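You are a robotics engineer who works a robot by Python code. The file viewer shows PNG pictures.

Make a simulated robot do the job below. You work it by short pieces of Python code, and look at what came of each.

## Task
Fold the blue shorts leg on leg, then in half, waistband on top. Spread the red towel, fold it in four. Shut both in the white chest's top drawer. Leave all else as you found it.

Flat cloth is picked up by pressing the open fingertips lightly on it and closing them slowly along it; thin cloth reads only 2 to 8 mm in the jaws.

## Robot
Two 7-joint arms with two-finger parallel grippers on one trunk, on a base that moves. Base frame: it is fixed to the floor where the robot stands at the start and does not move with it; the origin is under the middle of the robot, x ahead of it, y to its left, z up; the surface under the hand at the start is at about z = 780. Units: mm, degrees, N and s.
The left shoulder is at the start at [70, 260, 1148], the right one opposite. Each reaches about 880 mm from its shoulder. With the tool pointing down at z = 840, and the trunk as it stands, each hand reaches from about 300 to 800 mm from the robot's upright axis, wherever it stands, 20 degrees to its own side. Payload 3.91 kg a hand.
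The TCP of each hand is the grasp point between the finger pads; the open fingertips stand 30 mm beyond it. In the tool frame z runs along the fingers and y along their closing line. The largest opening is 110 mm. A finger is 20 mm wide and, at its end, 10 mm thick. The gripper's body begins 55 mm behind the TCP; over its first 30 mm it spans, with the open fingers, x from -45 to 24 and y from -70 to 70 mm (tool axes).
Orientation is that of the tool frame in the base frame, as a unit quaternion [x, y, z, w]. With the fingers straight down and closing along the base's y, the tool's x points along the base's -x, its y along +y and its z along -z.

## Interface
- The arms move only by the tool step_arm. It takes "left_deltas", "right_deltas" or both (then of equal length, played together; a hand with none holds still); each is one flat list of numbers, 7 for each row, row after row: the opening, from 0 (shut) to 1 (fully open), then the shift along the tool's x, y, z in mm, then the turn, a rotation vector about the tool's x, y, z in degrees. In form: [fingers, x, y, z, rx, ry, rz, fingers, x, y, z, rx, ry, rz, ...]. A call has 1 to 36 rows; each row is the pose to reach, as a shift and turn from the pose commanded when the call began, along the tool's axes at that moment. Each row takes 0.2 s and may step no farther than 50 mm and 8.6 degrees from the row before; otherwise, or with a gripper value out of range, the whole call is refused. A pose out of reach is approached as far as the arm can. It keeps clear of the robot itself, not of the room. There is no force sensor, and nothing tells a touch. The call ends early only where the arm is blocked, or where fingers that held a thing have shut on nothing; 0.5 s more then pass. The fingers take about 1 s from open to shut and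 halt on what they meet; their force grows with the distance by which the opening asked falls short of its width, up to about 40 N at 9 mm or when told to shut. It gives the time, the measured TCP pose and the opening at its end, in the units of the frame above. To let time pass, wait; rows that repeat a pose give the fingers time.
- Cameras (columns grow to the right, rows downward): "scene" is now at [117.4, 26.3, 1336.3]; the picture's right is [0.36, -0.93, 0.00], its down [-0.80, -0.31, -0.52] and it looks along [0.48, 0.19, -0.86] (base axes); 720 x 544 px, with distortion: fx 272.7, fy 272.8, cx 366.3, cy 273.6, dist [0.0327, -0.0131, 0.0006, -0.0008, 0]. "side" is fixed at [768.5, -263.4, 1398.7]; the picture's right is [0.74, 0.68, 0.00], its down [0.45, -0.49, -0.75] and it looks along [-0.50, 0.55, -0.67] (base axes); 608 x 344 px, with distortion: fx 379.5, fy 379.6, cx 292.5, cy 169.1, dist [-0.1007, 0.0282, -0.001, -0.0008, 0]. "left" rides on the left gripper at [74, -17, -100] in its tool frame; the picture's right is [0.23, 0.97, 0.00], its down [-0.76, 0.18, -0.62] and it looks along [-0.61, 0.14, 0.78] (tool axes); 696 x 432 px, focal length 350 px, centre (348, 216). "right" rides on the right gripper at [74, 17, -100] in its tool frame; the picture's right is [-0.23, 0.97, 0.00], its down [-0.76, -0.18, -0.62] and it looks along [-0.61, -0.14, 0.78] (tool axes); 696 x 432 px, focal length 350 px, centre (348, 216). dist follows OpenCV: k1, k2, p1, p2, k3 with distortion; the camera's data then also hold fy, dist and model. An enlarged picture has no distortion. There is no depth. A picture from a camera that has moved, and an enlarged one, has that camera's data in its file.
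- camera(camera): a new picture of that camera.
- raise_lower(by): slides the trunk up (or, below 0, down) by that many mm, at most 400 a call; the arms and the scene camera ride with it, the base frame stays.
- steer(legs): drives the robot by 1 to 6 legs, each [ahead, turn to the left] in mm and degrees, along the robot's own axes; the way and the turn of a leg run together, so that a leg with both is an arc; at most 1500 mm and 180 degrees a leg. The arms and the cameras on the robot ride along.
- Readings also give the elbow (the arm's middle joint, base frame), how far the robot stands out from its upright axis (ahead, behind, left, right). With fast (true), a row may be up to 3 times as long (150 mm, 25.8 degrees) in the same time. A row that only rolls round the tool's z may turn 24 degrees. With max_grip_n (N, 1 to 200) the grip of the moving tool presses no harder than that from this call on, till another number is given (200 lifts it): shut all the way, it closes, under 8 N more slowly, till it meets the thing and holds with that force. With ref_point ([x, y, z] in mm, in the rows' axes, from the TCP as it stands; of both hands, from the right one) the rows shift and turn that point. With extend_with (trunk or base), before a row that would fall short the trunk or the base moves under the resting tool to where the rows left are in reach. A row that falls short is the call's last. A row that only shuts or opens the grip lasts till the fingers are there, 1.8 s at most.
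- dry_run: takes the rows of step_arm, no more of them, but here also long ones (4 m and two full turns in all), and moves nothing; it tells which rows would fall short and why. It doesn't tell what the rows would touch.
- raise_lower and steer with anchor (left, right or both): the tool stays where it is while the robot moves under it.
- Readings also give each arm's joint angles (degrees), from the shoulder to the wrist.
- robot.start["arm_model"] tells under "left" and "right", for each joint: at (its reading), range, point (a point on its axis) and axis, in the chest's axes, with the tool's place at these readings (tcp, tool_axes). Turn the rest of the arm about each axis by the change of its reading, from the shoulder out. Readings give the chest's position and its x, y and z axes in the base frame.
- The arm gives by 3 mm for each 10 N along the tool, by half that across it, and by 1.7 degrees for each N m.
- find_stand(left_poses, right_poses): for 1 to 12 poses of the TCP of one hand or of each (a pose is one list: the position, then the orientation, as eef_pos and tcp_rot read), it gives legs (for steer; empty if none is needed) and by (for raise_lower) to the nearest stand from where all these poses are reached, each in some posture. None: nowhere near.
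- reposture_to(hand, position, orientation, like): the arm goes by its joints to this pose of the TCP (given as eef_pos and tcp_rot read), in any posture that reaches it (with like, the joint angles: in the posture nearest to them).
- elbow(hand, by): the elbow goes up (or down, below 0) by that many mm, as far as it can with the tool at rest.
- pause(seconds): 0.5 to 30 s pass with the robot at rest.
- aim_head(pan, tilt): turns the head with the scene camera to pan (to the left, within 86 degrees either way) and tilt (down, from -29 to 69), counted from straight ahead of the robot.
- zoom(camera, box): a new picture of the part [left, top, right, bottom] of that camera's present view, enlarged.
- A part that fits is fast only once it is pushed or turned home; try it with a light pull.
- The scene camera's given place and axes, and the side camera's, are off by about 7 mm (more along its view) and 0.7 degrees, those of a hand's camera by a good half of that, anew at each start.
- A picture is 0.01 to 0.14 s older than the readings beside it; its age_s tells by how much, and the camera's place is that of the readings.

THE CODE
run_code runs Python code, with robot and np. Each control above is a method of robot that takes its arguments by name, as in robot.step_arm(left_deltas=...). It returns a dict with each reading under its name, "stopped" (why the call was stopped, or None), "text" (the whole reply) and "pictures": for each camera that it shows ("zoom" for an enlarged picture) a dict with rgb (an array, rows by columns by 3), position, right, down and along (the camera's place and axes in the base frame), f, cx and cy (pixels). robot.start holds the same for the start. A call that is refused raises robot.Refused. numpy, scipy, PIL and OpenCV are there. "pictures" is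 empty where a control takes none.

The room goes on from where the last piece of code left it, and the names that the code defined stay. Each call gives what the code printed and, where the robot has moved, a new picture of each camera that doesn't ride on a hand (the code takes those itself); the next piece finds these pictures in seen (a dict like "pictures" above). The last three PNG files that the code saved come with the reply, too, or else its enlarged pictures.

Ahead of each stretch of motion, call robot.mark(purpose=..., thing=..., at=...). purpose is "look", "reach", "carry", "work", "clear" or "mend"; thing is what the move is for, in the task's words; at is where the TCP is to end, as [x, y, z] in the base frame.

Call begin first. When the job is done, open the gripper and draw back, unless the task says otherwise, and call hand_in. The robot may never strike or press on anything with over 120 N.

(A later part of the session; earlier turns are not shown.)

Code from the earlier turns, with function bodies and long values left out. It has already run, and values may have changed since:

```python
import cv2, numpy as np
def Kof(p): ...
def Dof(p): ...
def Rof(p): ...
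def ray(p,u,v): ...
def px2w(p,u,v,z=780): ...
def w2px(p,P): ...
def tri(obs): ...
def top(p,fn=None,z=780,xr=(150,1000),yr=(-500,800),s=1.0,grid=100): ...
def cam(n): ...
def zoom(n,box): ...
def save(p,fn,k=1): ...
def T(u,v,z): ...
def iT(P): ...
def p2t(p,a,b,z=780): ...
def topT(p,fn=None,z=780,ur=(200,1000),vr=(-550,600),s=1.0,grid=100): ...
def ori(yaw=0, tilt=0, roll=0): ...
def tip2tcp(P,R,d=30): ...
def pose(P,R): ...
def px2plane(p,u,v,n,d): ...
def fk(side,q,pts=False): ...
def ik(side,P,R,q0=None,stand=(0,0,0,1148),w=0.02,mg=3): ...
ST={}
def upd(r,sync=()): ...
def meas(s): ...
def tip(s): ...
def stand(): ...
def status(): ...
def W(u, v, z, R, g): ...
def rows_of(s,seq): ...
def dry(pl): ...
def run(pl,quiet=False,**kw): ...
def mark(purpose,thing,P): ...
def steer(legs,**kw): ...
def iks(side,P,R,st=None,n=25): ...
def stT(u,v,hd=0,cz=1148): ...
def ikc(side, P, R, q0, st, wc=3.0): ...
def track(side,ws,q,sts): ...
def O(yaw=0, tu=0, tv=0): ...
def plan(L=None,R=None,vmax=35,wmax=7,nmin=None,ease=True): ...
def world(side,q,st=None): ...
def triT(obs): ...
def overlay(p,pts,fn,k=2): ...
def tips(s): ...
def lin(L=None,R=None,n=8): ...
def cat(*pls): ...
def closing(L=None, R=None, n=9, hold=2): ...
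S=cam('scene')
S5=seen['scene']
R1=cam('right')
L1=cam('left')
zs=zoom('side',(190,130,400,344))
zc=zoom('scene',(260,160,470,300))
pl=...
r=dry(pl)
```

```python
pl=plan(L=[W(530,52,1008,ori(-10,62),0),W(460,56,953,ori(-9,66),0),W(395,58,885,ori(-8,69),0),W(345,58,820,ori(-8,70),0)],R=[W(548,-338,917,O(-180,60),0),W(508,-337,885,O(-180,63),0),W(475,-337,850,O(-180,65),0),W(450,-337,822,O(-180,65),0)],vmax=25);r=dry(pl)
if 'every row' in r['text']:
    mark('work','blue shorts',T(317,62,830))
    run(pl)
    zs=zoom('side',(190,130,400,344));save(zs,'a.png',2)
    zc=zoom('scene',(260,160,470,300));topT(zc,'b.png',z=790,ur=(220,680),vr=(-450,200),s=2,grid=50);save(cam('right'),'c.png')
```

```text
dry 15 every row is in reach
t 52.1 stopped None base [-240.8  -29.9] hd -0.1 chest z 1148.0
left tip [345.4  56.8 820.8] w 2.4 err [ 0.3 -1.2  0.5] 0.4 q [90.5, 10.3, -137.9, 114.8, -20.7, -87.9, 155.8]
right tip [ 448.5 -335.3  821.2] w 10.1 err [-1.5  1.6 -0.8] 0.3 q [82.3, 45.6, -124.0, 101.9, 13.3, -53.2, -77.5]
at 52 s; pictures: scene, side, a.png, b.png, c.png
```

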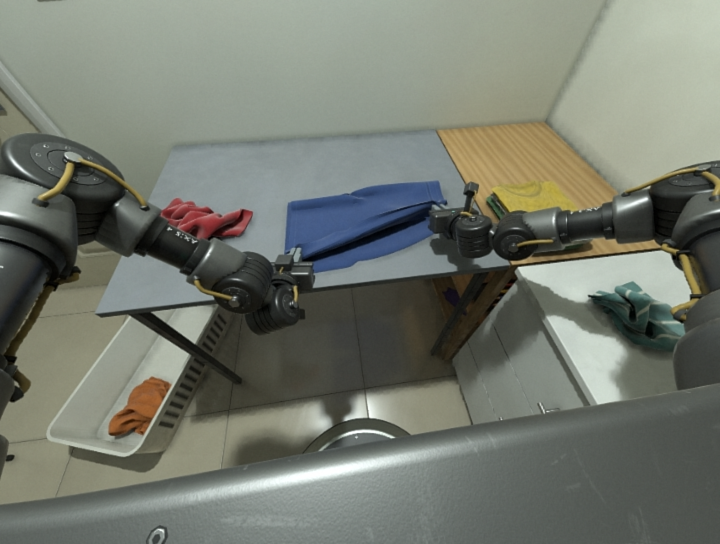

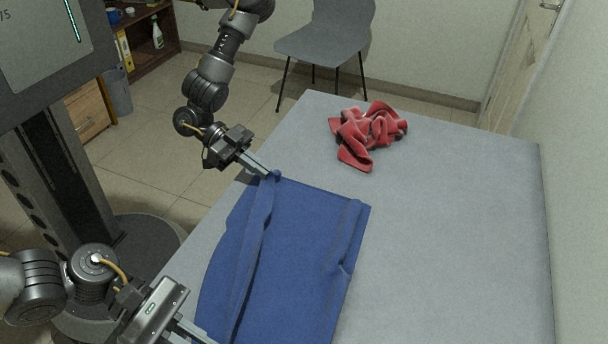

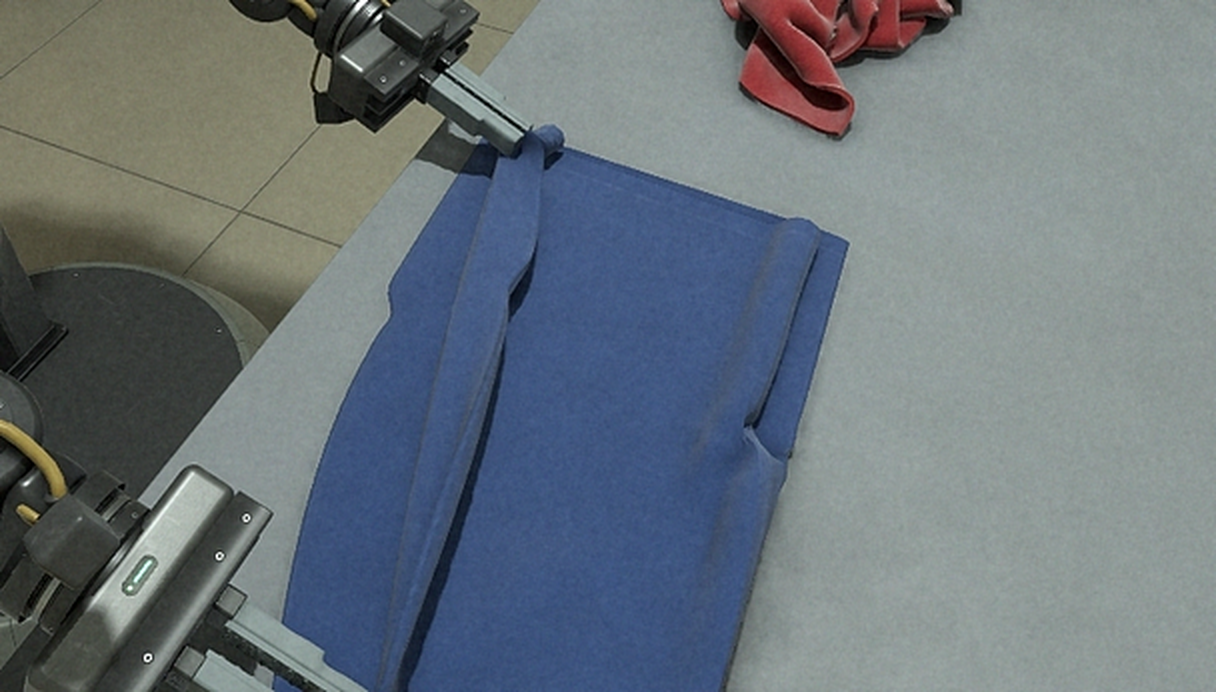

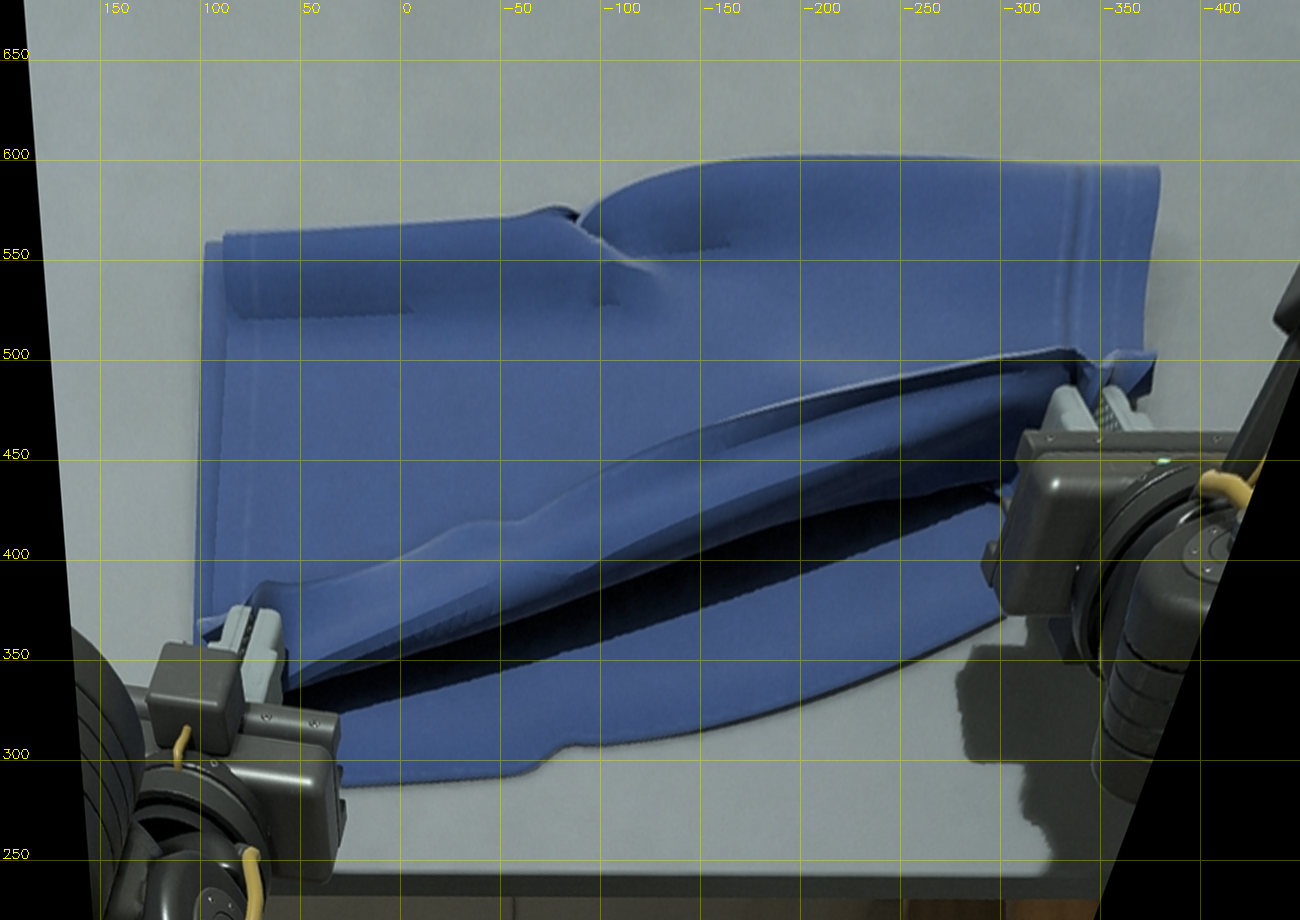

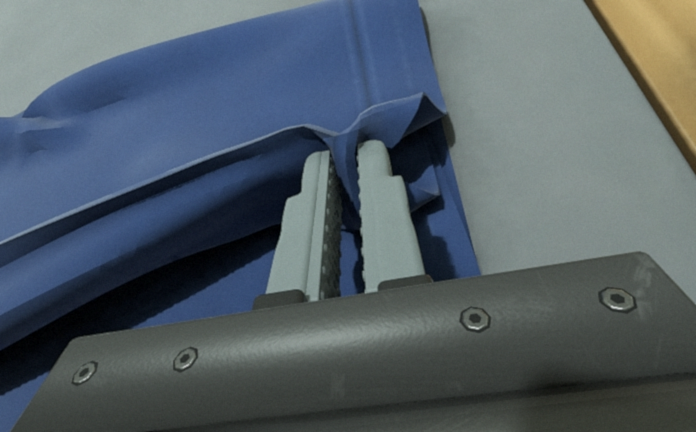

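```python
mark('work','blue shorts',T(295,62,813))
pl=plan(L=[W(324,58,806,ori(-8,75),0)],R=[W(430,-338,810,O(-180,70),0)],vmax=12,wmax=3);r=dry(pl)
run(pl)
mark('clear','blue shorts',T(235,70,830))
pl=plan(L=[W(318,58,805,ori(-8,75),32),W(290,60,808,ori(-8,74),36),W(262,62,822,ori(-8,70),36)],R=[W(424,-338,809,O(-180,70),36),W(392,-338,810,O(-180,69),40),W(345,-340,830,O(-180,62),40)],vmax=18,nmin=[3,1,1]);r=dry(pl)
run(pl)
zs=zoom('side',(190,130,400,344));save(zs,'a.png',2)
zc=zoom('scene',(260,160,470,300));topT(zc,'b.png',z=790,ur=(220,680),vr=(-450,200),s=2,grid=50);save(cam('right'),'c.png')
```

```text
dry 4 every row is in reach
t 53.5 stopped None base [-240.8  -29.9] hd -0.1 chest z 1149.4
left tip [324.4  56.9 806.4] w 2.4 err [ 0.5 -0.9  0.3] 0.4 q [88.4, 4.4, -145.1, 114.4, -20.2, -96.9, 163.0]
right tip [ 428.4 -336.9  809.3] w 10.1 err [-1.6  0.9 -0.7] 0.4 q [73.0, 46.5, -122.7, 102.5, 35.9, -53.6, -97.1]
dry 9 every row is in reach
t 56.2 stopped None base [-240.8  -29.9] hd -0.1 chest z 1149.6
left tip [262.1  62.3 821.5] w 34.3 err [ 0.   0.3 -0.7] 0.4 q [80.6, 15.0, -130.3, 126.9, -25.0, -104.4, 149.8]
right tip [ 344.7 -339.9  830.7] w 38.5 err [-0.4  0.1  0.5] 0.4 q [73.8, 55.6, -120.8, 122.0, 32.3, -62.9, -101.8]
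at 56 s; pictures: scene, side, a.png, b.png, c.png
```

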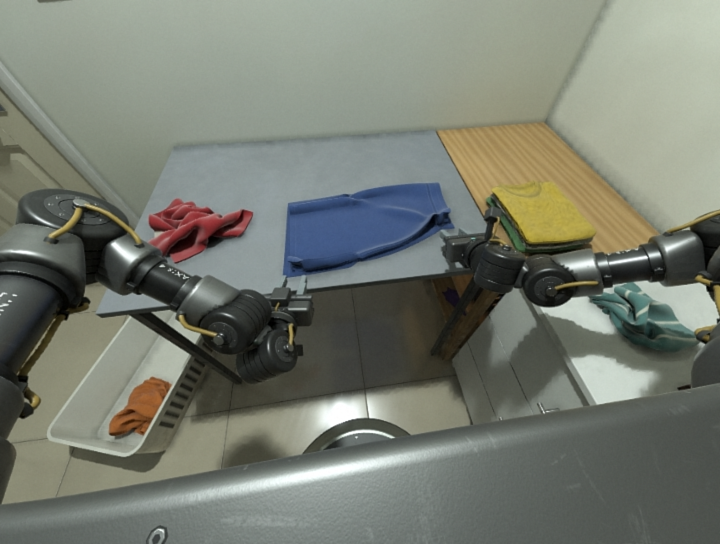

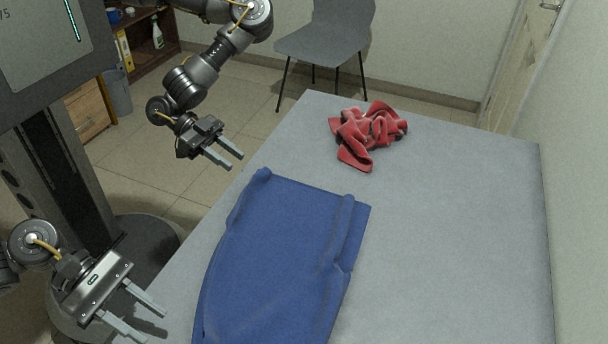

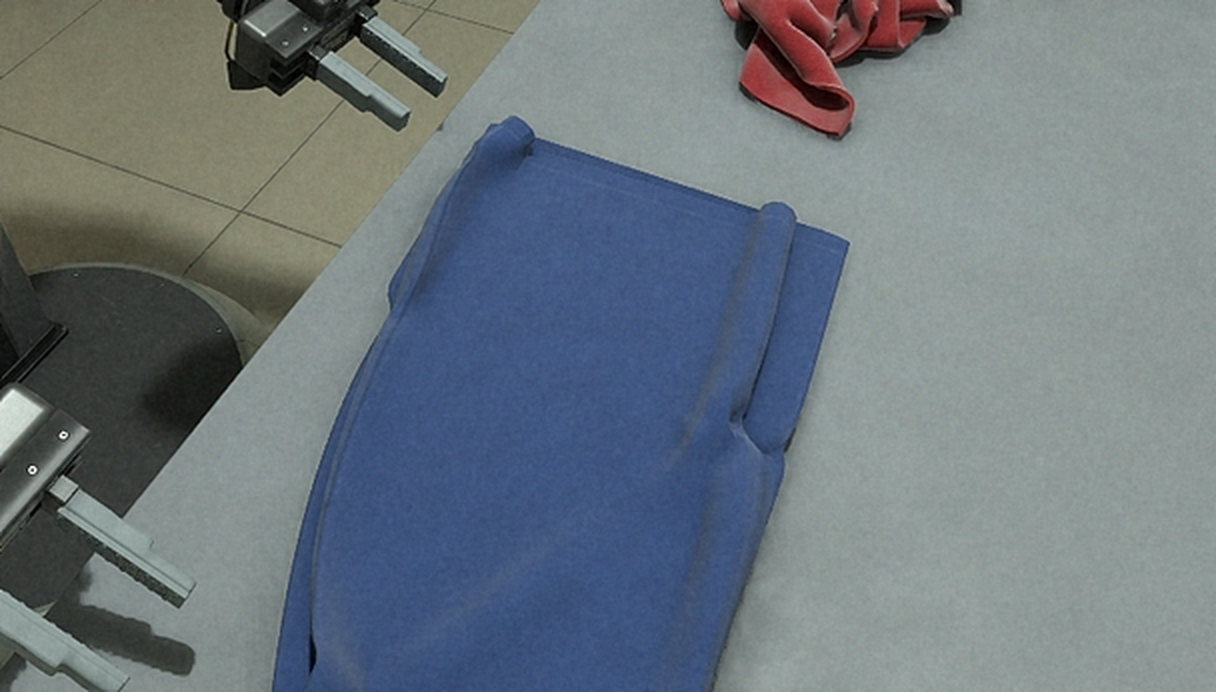

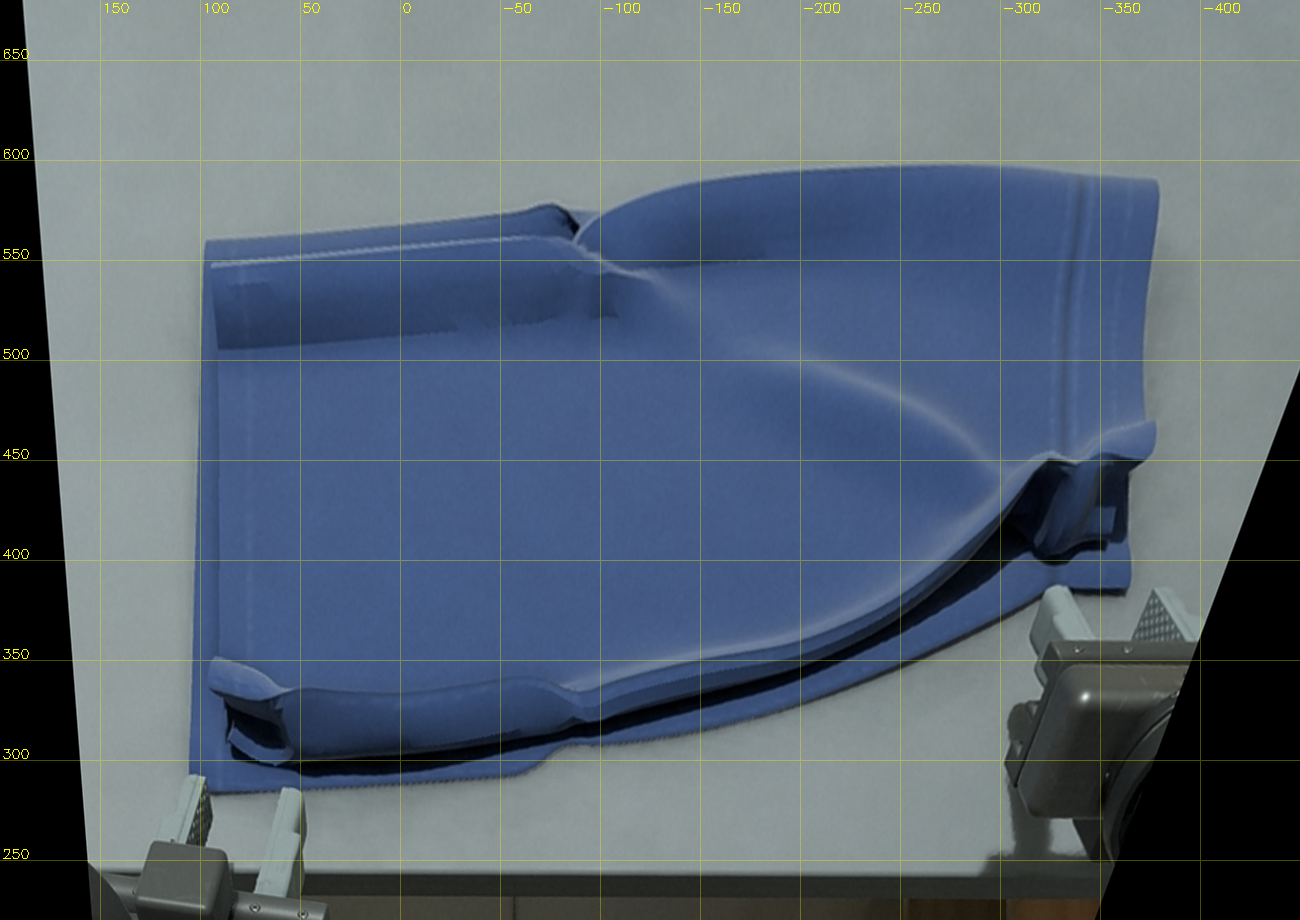

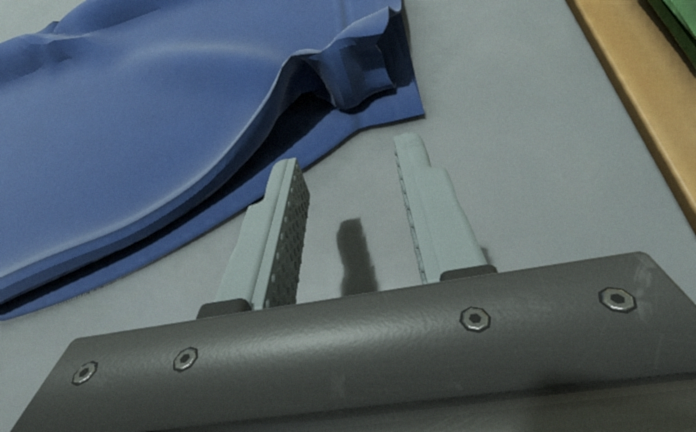

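```python
S6=cam('scene')
Sm=S  # picture from the stand at u=2
print('basket rim',[p2t(S5,a,b,z) for z in(200,250,300) for a,b in[(140,452),(219,307),(50,437)]])
print('basket foot',p2t(S5,168,447,0),p2t(S5,240,330,0),'leg',p2t(S5,239,382,0),p2t(S5,434,353,0))
print('rim tri',triT([(S5,47,436),(S5,47,436),(Sm,20,500)]))
save(zoom('scene',(440,250,640,430)),'a.png',1.5)
save(zoom('scene',(400,170,480,240)),'b.png',1.5)
save(zoom('scene',(130,180,270,280)),'c.png',1.5)
```

```text
basket rim [array([ 44.1, 723.7, 200. ]), array([586.7, 550.3, 200. ]), array([ 137.1, 1054.8,  200. ]), array([ 37.2, 690.2, 250. ]), array([556. , 524.3, 250. ]), array([ 126.1, 1006.7,  250. ]), array([ 30.2, 656.6, 300. ]), array([525.3, 498.3, 300. ]), array([115. , 958.7, 300. ])]
basket foot [ 73.  750.9   0. ] [554.3 525.1   0. ] leg [290.  497.6   0. ] [ 289.9 -441.9    0. ]
rim tri (array([ 232.2, 1457.6, -201.4]), array([0.4, 0.4, 0.8]))
at 56 s; pictures: a.png, b.png, c.png
```

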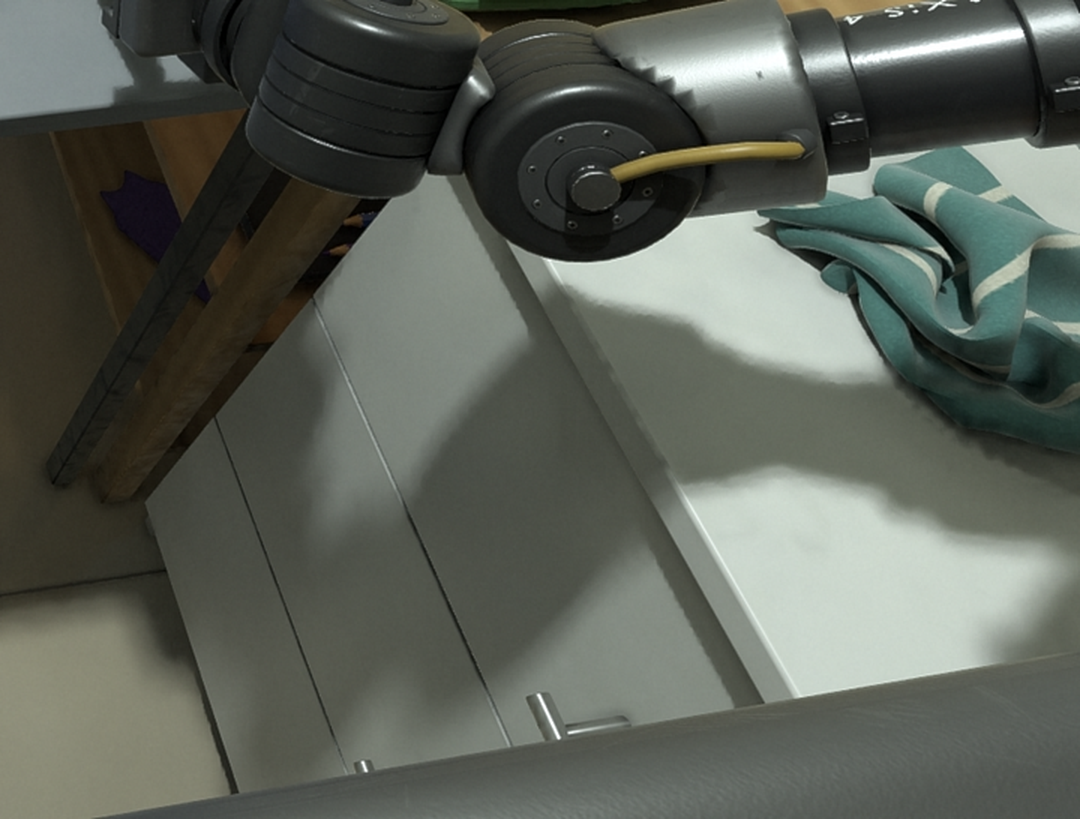

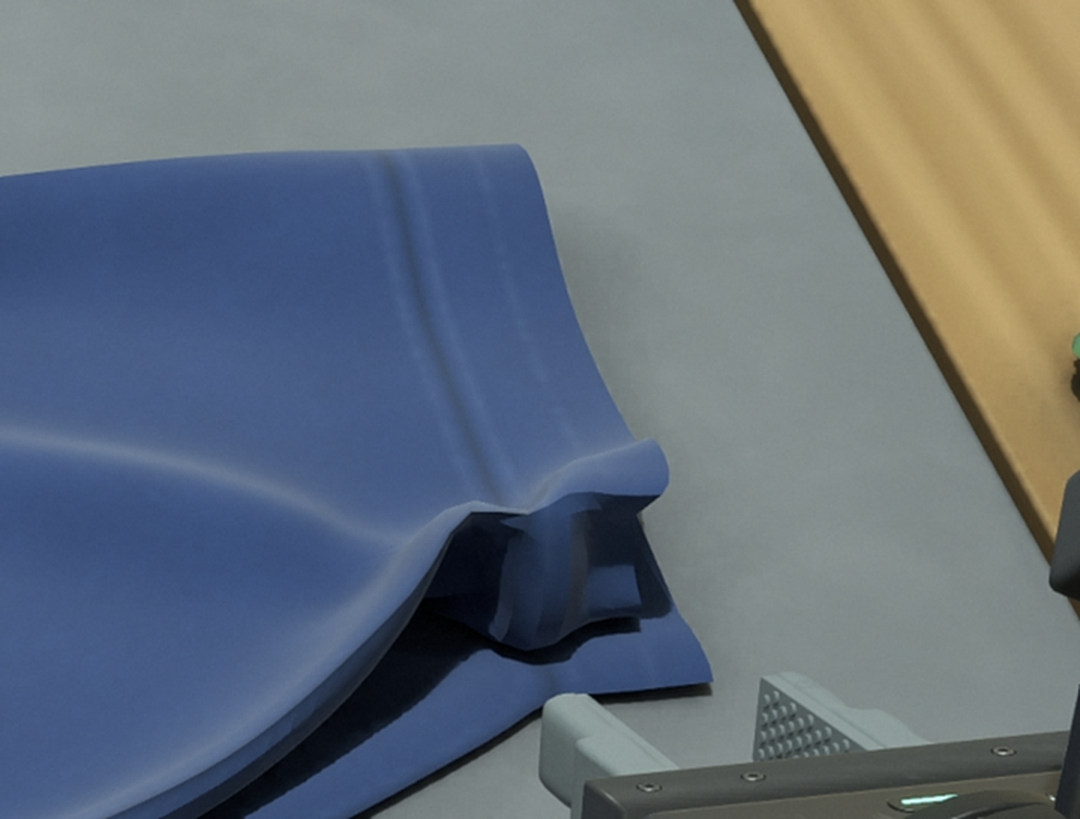

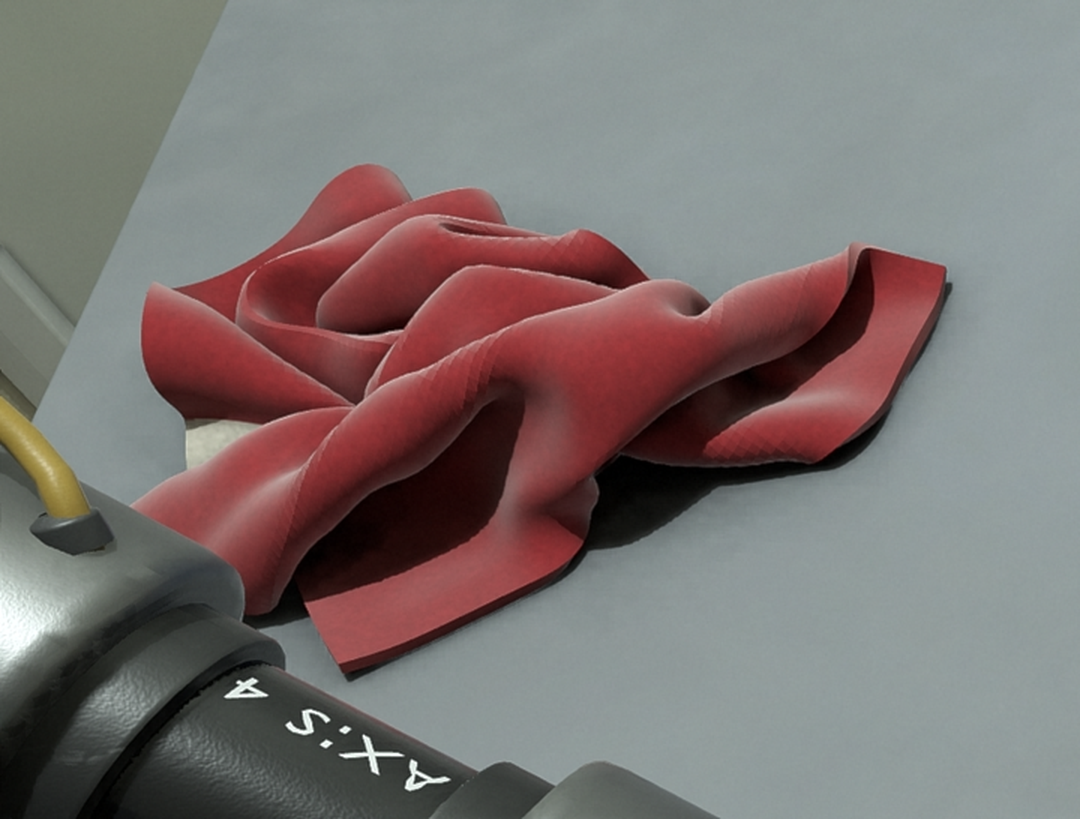

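```python
pl=plan(L=[W(270,110,890,ori(-18,48),60),W(270,190,935,ori(-50,20),60),W(250,250,950,O(-90,0),60)],R=[W(320,-380,885,O(-180,40),56),W(270,-440,900,O(-180,12),56),W(240,-490,900,O(-180,0),56)],vmax=40,wmax=8);r=dry(pl)
if 'every row' in r['text']:
    mark('clear','blue shorts',T(240,-490,930))
    run(pl)
```

```text
dry 16 left hand would fall short: row 5, 6, 7, 8, 9, 10, 11, 12, 13, 14, 15, 16 (row 5: the arm would meet the robot's body; short by 14.0 mm and 5.0 degrees; another posture of the arm reaches the last pose; with extend_with the robot looks for a place from which the rows are in reach)
at 56 s; pictures: scene, side
```

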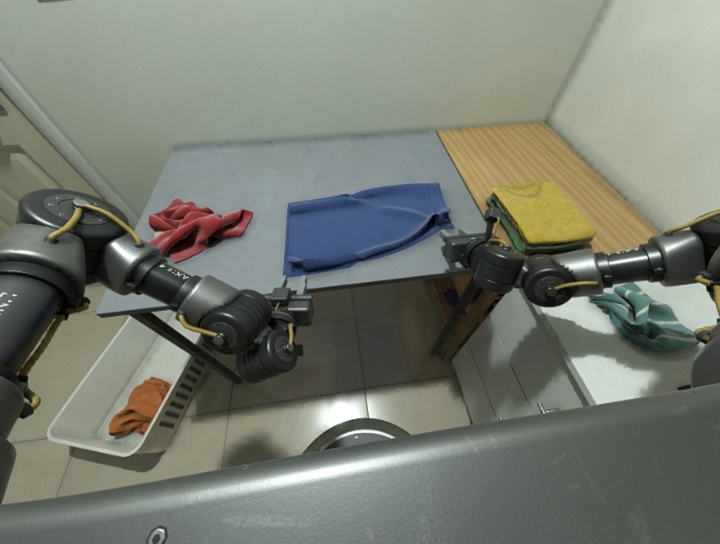

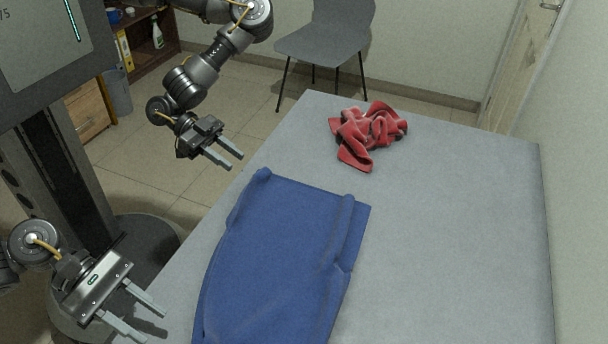

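```python
Rw=[W(320,-380,885,O(-180,40),56),W(270,-440,900,O(-180,12),56),W(240,-490,900,O(-180,0),56)]
opts=[[W(300,90,880,ori(-30,55),60),W(300,170,930,ori(-60,25),60),W(260,250,950,O(-100,0),60)],
[W(310,90,885,O(-35,55),60),W(310,170,930,O(-65,28),60),W(260,250,950,O(-100,0),60)],
[W(340,80,890,O(-30,60),60),W(330,170,930,O(-65,32),60),W(260,250,950,O(-100,0),60)]]
for Lw in opts:
    pl=plan(L=Lw,R=Rw,vmax=40,wmax=8);r=dry(pl)
    if 'every row' in r['text']:
        mark('clear','blue shorts',T(240,-490,930));run(pl);break
```

```text
dry 17 left hand would fall short: row 3, 4, 5, 6, 7, 8, 9, 10, 11, 12, 13 (row 3: joint 3, 7 at its end (1 is at the shoulder); short by 21.0 mm and 6.0 degrees; another posture of the arm reaches the last pose; with extend_with the robot looks for a place from which the rows are in reach)
dry 18 left hand would fall short: row 7, 8, 9, 10, 11, 12, 13, 14, 15, 16, 17, 18 (row 7: the arm would meet the robot's body; short by 6.0 mm and 2.0 degrees; another posture of the arm reaches the last pose; with extend_with the robot looks for a place from which the rows are in reach)
dry 18 left hand would fall short: row 8, 9, 10, 11, 12, 13, 14, 15, 16, 17, 18 (row 8: the arm would meet the robot's body; short by 21.0 mm and 9.0 degrees; another posture of the arm reaches the last pose; with extend_with the robot looks for a place from which the rows are in reach)
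at 56 s; pictures: scene, side
```

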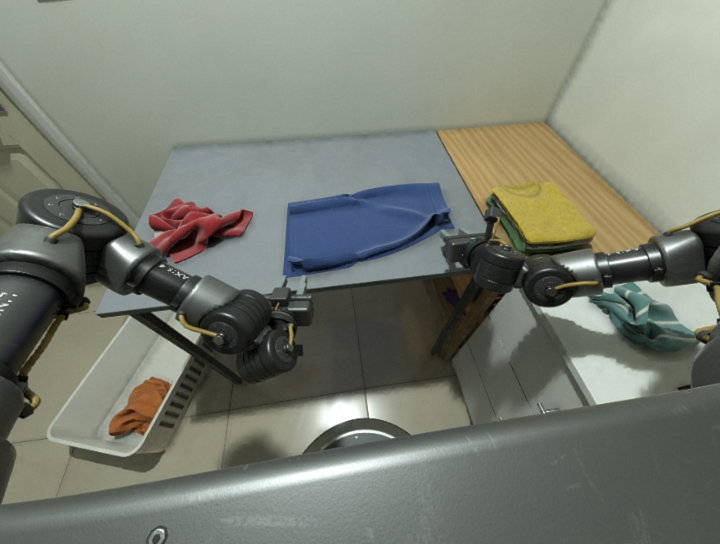

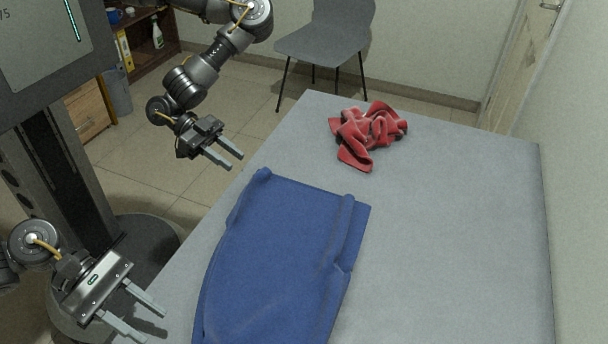

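```python
def ok(pl):
    r=robot.dry_run(**{s+'_deltas':rows_of(s,q[:36]) for s,q in pl.items()});return 'every row' in r['text'],r['text']
import itertools
good=[]
for (u1,v1,z1,y1,t1),(u2,v2,z2,y2,t2) in itertools.product([(350,70,880,-10,55),(330,120,870,-12,58),(380,90,890,-15,45)],[(380,170,920,-25,20),(360,230,920,-20,25),(350,150,920,-40,10)]):
    Lw=[W(u1,v1,z1,ori(y1,t1),60),W(u2,v2,z2,ori(y2,t2),60),W(280,250,940,O(-90,0),60)]
    pl=plan(L=Lw,R=Rw,vmax=40,wmax=8);o,t=ok(pl);print((u1,v1,u2,v2),len(pl['left']),t[:150] if not o else 'OK')
    if o: good.append(pl)
```

```text
(350, 70, 380, 170) 21 left hand would fall short: row 6, 7, 8, 9, 10, 11, 12, 13, 14, 15, 16, 17, 18, 19, 20, 21 (row 6: the arm would meet the robot's body; short by 5.0 m
(350, 70, 360, 230) 20 left hand would fall short: row 6, 7, 8, 9, 10, 11, 12, 13, 14, 15, 16, 17, 18, 19, 20 (row 6: the arm would meet the robot's body; short by 28.0 mm a
(350, 70, 350, 150) 21 left hand would fall short: row 7, 8, 9, 10, 11, 12, 13, 14, 15, 16, 17, 18, 19, 20, 21 (row 7: the arm would meet the robot's body; short by 12.0 mm 
(330, 120, 380, 170) 22 OK
(330, 120, 360, 230) 21 OK
(330, 120, 350, 150) 22 OK
(380, 90, 380, 170) 21 left hand would fall short: row 6, 7, 8, 9, 10, 11, 12, 13, 14, 15, 16, 17, 18, 19, 20, 21 (row 6: the arm would meet the robot's body; short by 21.0 
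(380, 90, 360, 230) 21 left hand would fall short: row 6, 7, 8, 9, 10, 11, 12, 13, 14, 15, 16, 17, 18, 19, 20, 21 (row 6: the arm would meet the robot's body; short by 16.0 
(380, 90, 350, 150) 20 left hand would fall short: row 6, 7, 8, 9, 10, 11, 12, 13, 14, 15, 16, 17, 18, 19, 20 (row 6: the arm would meet the robot's body; short by 13.0 mm a
at 56 s; pictures: scene, side
```

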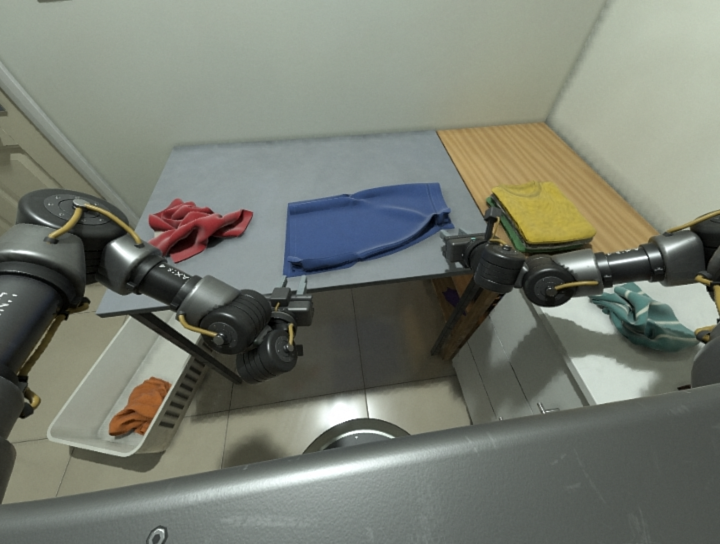

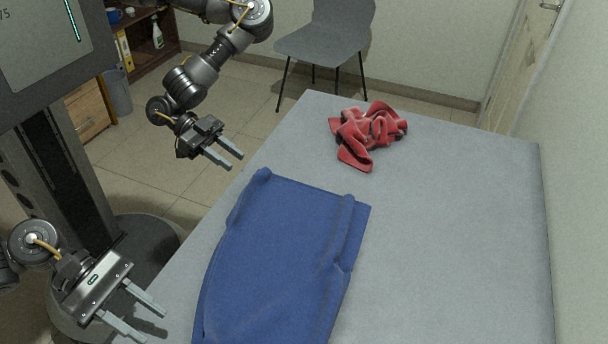

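```python
mark('clear','blue shorts',T(240,-490,930));run(good[1])
mark('reach','blue shorts',T(475,-345,930))
r=steer([[60,38],[170,0],[60,-38]])
S=cam('scene');topT(S,'a.png',z=783,ur=(200,950),vr=(-550,600));save(cam('right'),'b.png')
```

```text
t 61.1 stopped None base [-240.9  -29.8] hd -0.1 chest z 1149.3
left tip [280.1 250.1 939.6] w 60.5 err [ 0.1  0.2 -0.4] 0.3 q [118.3, 35.4, -119.3, 105.2, -72.3, 18.8, 66.9]
right tip [ 240.  -489.8  900.4] w 54.6 err [-0.1  0.   0.4] 0.3 q [119.4, 57.4, -126.0, 103.0, -75.9, 12.6, -48.0]
t 66.5 stopped None base [ -1.1 114.2] hd -0.5 chest z 1149.3
left tip [523.3 387.6 939.8] w 60.5 err [0. 0. 0.] 0.0 q [118.2, 35.4, -119.1, 105.4, -72.4, 18.6, 66.9]
right tip [ 481.4 -352.2  899.7] w 54.6 err [0. 0. 0.] 0.0 q [119.2, 57.4, -125.8, 103.1, -76.0, 12.4, -47.9]
at 66 s; pictures: scene, side, a.png, b.png
```

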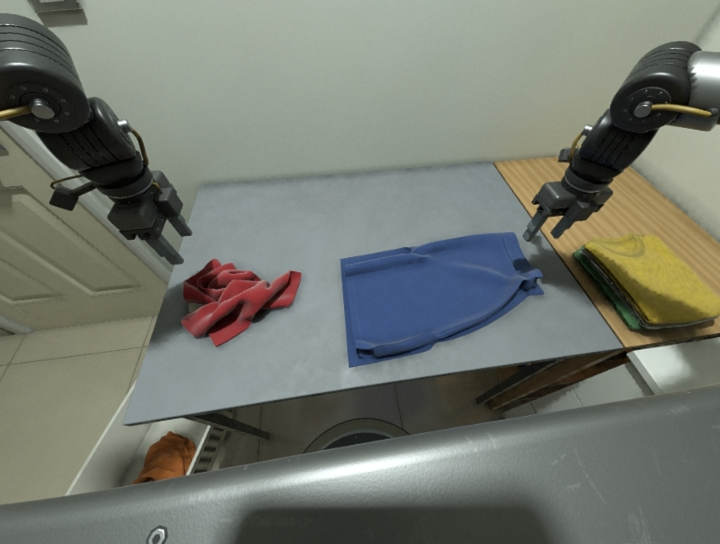

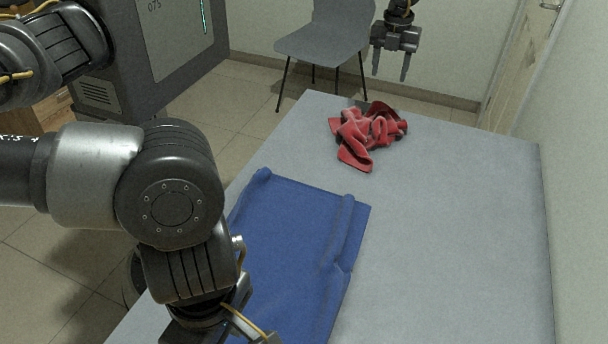

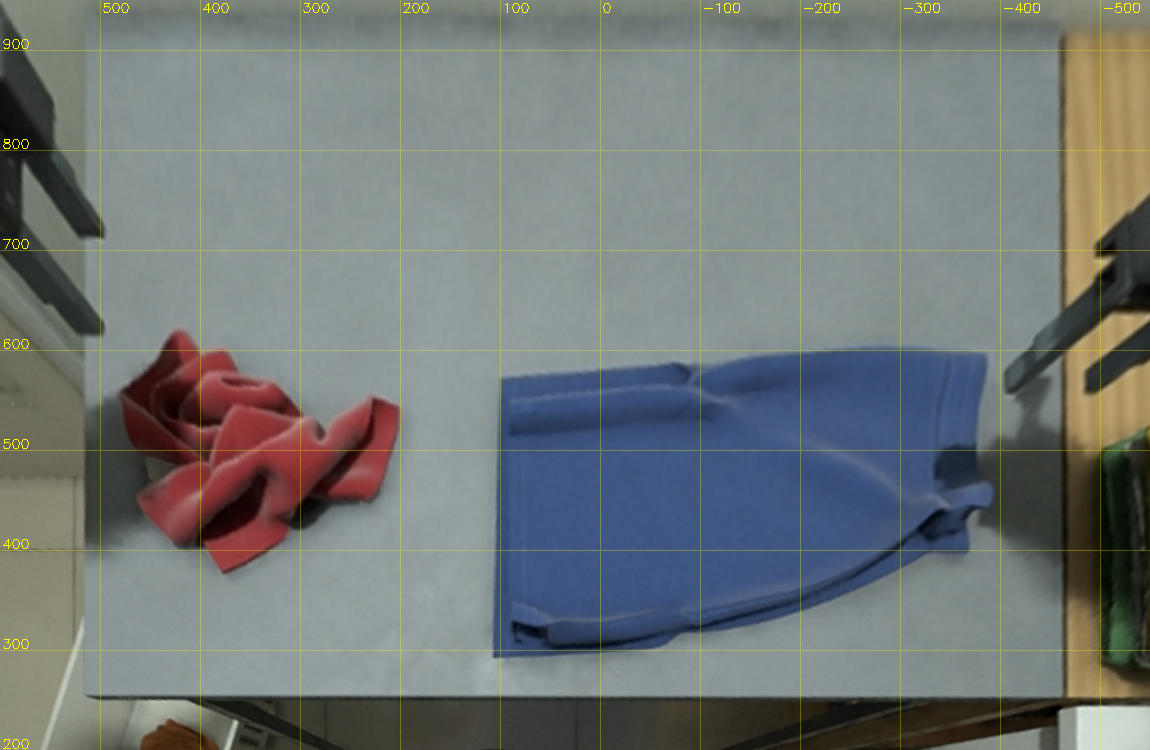

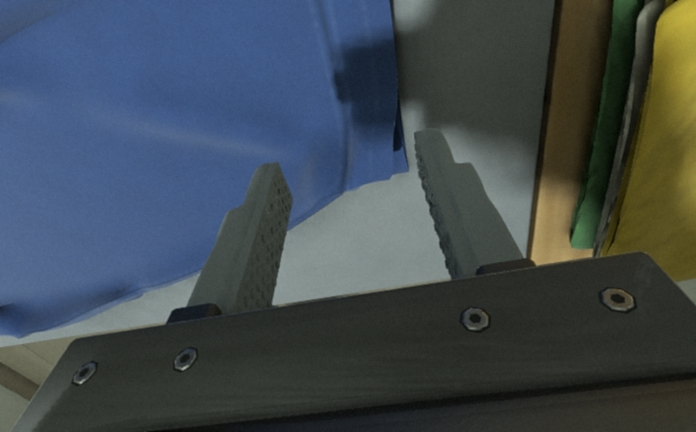

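```python
R2=cam('right');topT(R2,'a.png',z=784,ur=(330,620),vr=(-500,-200),s=3,grid=50)
qq=track('right',[W(495,-360,783,O(-180,0,5),0),W(490,-400,900,O(-180,0,5),0),W(490,-420,1010,O(-180,0,-5),0),W(490,-300,950,O(-180,0,-30),0),W(490,-180,830,O(-180,0,-55),0),W(490,-100,840,O(-180,0,-55),0)],ST['right_joint angles'],[stand()]*6)
```

```text
right [ 495.  -362.6  812.9] q [ 100.1   57.5 -123.    90.6  -62.8    9.4  -57.6] err 0.0 margin 21 elbow [ 294.3 -565.6   22.9]
right [ 490.  -402.6  929.9] q [ 121.5   59.2 -132.7   90.1  -72.7   20.   -62.7] err 0.0 margin 11 elbow [ 262.9 -573.5   93.8]
right [ 490.  -417.4 1039.9] q [ 138.2   50.7 -142.4   89.6  -81.2   23.8  -63.4] err 0.1 margin 3 elbow [ 257.5 -541.2  173.3]
right [ 490. -285.  976.] q [ 126.8   26.2 -141.3  111.2  -78.3   10.5  -21.1] err 0.1 margin 6 elbow [ 363.2 -409.7  189. ]
right [ 490.  -155.4  847.2] q [ 103.1   -8.2 -146.    96.5  -83.    12.8    1.3] err 14.9 margin 1 elbow [ 438.  -189.3   59.4]
right [490.  -75.4 857.2] q [ 104.3  -19.7 -146.    89.2  -83.    22.7    0.6] err 13.6 margin 1 elbow [ 415.6 -116.1   61.4]
at 66 s; pictures: a.png
```

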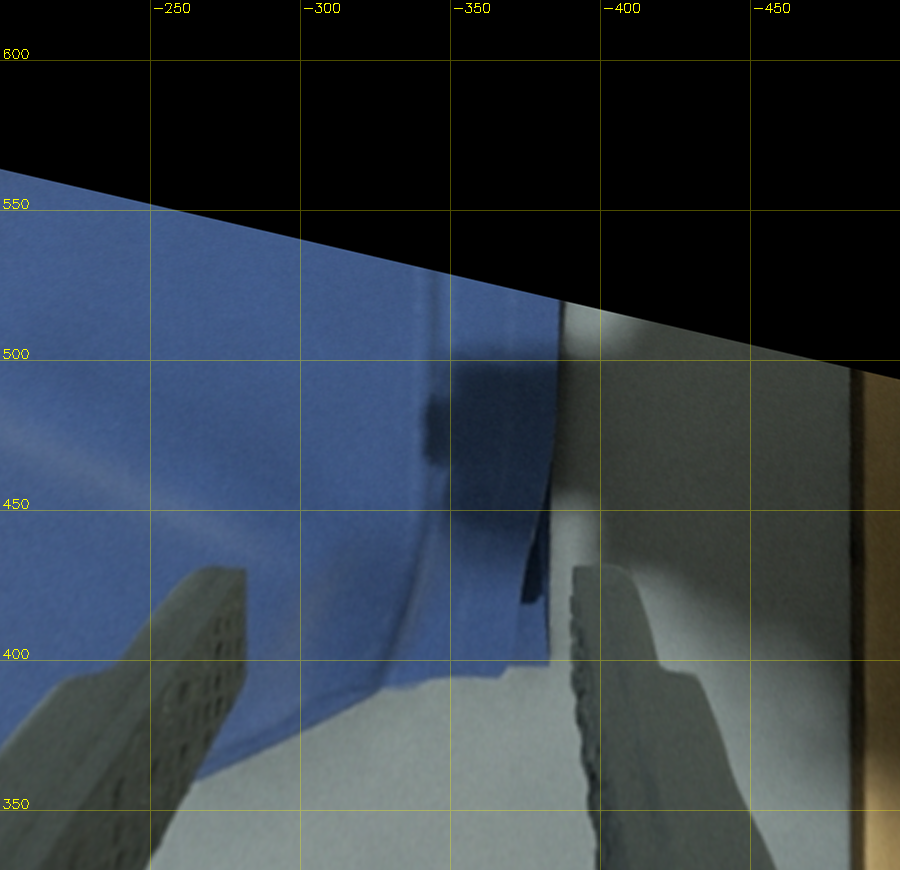

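```python
o=O(-180,0,8)
mark('reach','blue shorts',T(488,-366,813))
pl=plan(R=[W(487,-361,830,O(-180,0,6),62),W(488,-362,797,o,60),W(488,-362,782,o,60)],vmax=[30,20,7]);dry(pl);run(pl)
def fz(s):
    p,R=meas(s);w=ST[s+'_gripper_width']/2
    return [iT(p+R.apply([0,sg*(w+3),30])) for sg in(-1,1)]
print(fz('right'))
save(cam('right'),'a.png',1.5);save(zoom('scene',(470,200,590,300)),'b.png')
```

```text
dry 8 every row is in reach
t 68.4 stopped None base [ -1.2 114.2] hd -0.5 chest z 1149.6
left tip [522.5 388.7 939.9] w 60.5 err [-0.8  1.1  0.1] 0.1 q [118.2, 35.4, -119.1, 105.4, -72.4, 18.6, 66.9]
right tip [ 488.  -361.5  785.5] w 60.5 err [-0.   0.8  3.5] 0.5 q [100.5, 59.8, -123.0, 92.5, -61.9, 10.6, -57.8]
[array([ 488. , -328.5,  789.8]), array([ 488.1, -394.4,  781.1])]
at 68 s; pictures: scene, side, a.png, b.png
```

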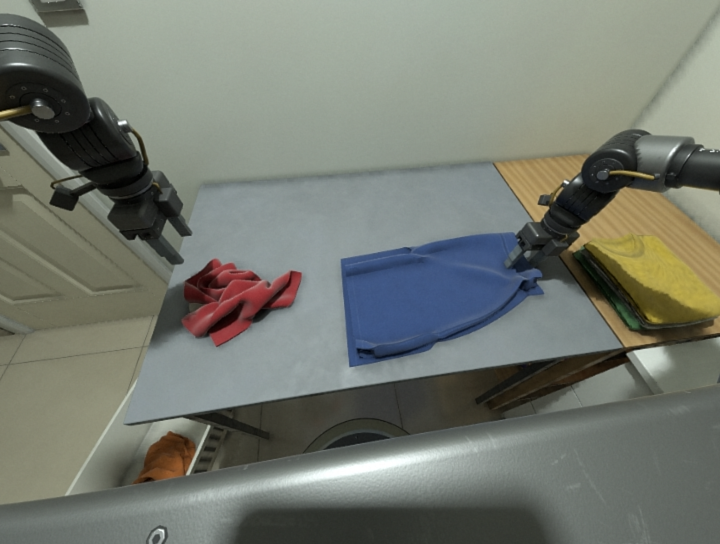

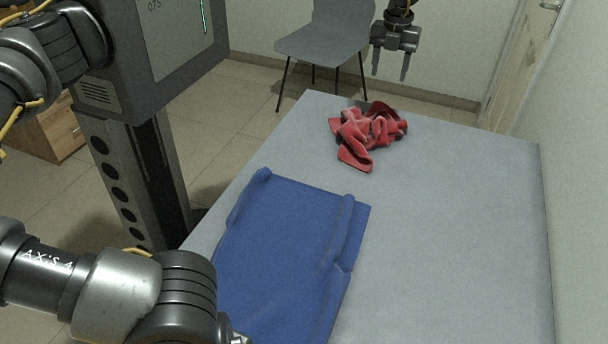

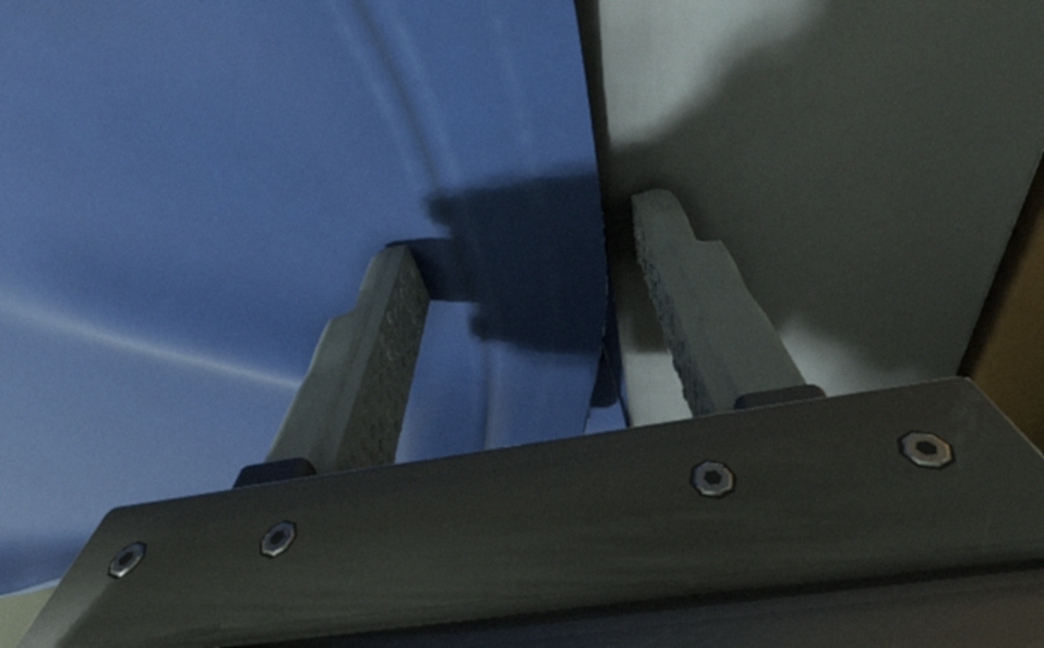

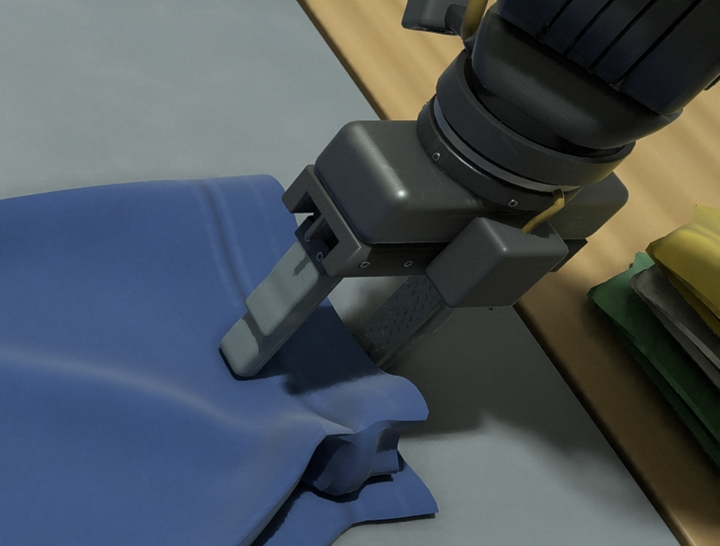

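```python
status()
seq=[]
for w in [60,60,55,49,43,37,31,25,19,13,6,0,0,0]:
    we=max(w,14)
    ph=min(8,np.degrees(np.arcsin(4.2/(we+8))))
    zc=780.7+(we/2+4)*np.sin(np.radians(ph))-2.8
    seq.append(W(488,-334-we/2,zc,O(-180,0,ph),w))
seq[0]=W(488,-363,781,O(-180,0,5.5),60)
mark('work','blue shorts',T(488,-345,812))
run({'right':seq});print(fz('right'))
save(cam('right'),'a.png',1.5);save(zoom('scene',(470,200,590,300)),'b.png')
```

```text
t 68.4 stopped None base [ -1.2 114.2] hd -0.5 chest z 1149.6
left tip [522.5 388.7 939.9] w 60.5 err [-0.8  1.1  0.1] 0.1 q [118.2, 35.4, -119.1, 105.4, -72.4, 18.6, 66.9]
right tip [ 488.  -361.5  785.5] w 60.5 err [-0.   0.8  3.5] 0.5 q [100.5, 59.8, -123.0, 92.5, -61.9, 10.6, -57.8]
t 71.4 stopped None base [ -1.2 114.2] hd -0.5 chest z 1149.5
left tip [521.9 388.5 940.1] w 60.5 err [-1.3  1.   0.3] 0.1 q [118.2, 35.4, -119.1, 105.4, -72.4, 18.6, 66.9]
right tip [ 487.7 -342.1  786.2] w 10.1 err [-0.3 -1.1  6.8] 0.1 q [99.8, 58.9, -121.5, 94.7, -62.1, 9.7, -54.7]
[array([ 487.7, -334.1,  787.3]), array([ 487.7, -350.1,  785.1])]
at 71 s; pictures: scene, side, a.png, b.png
```

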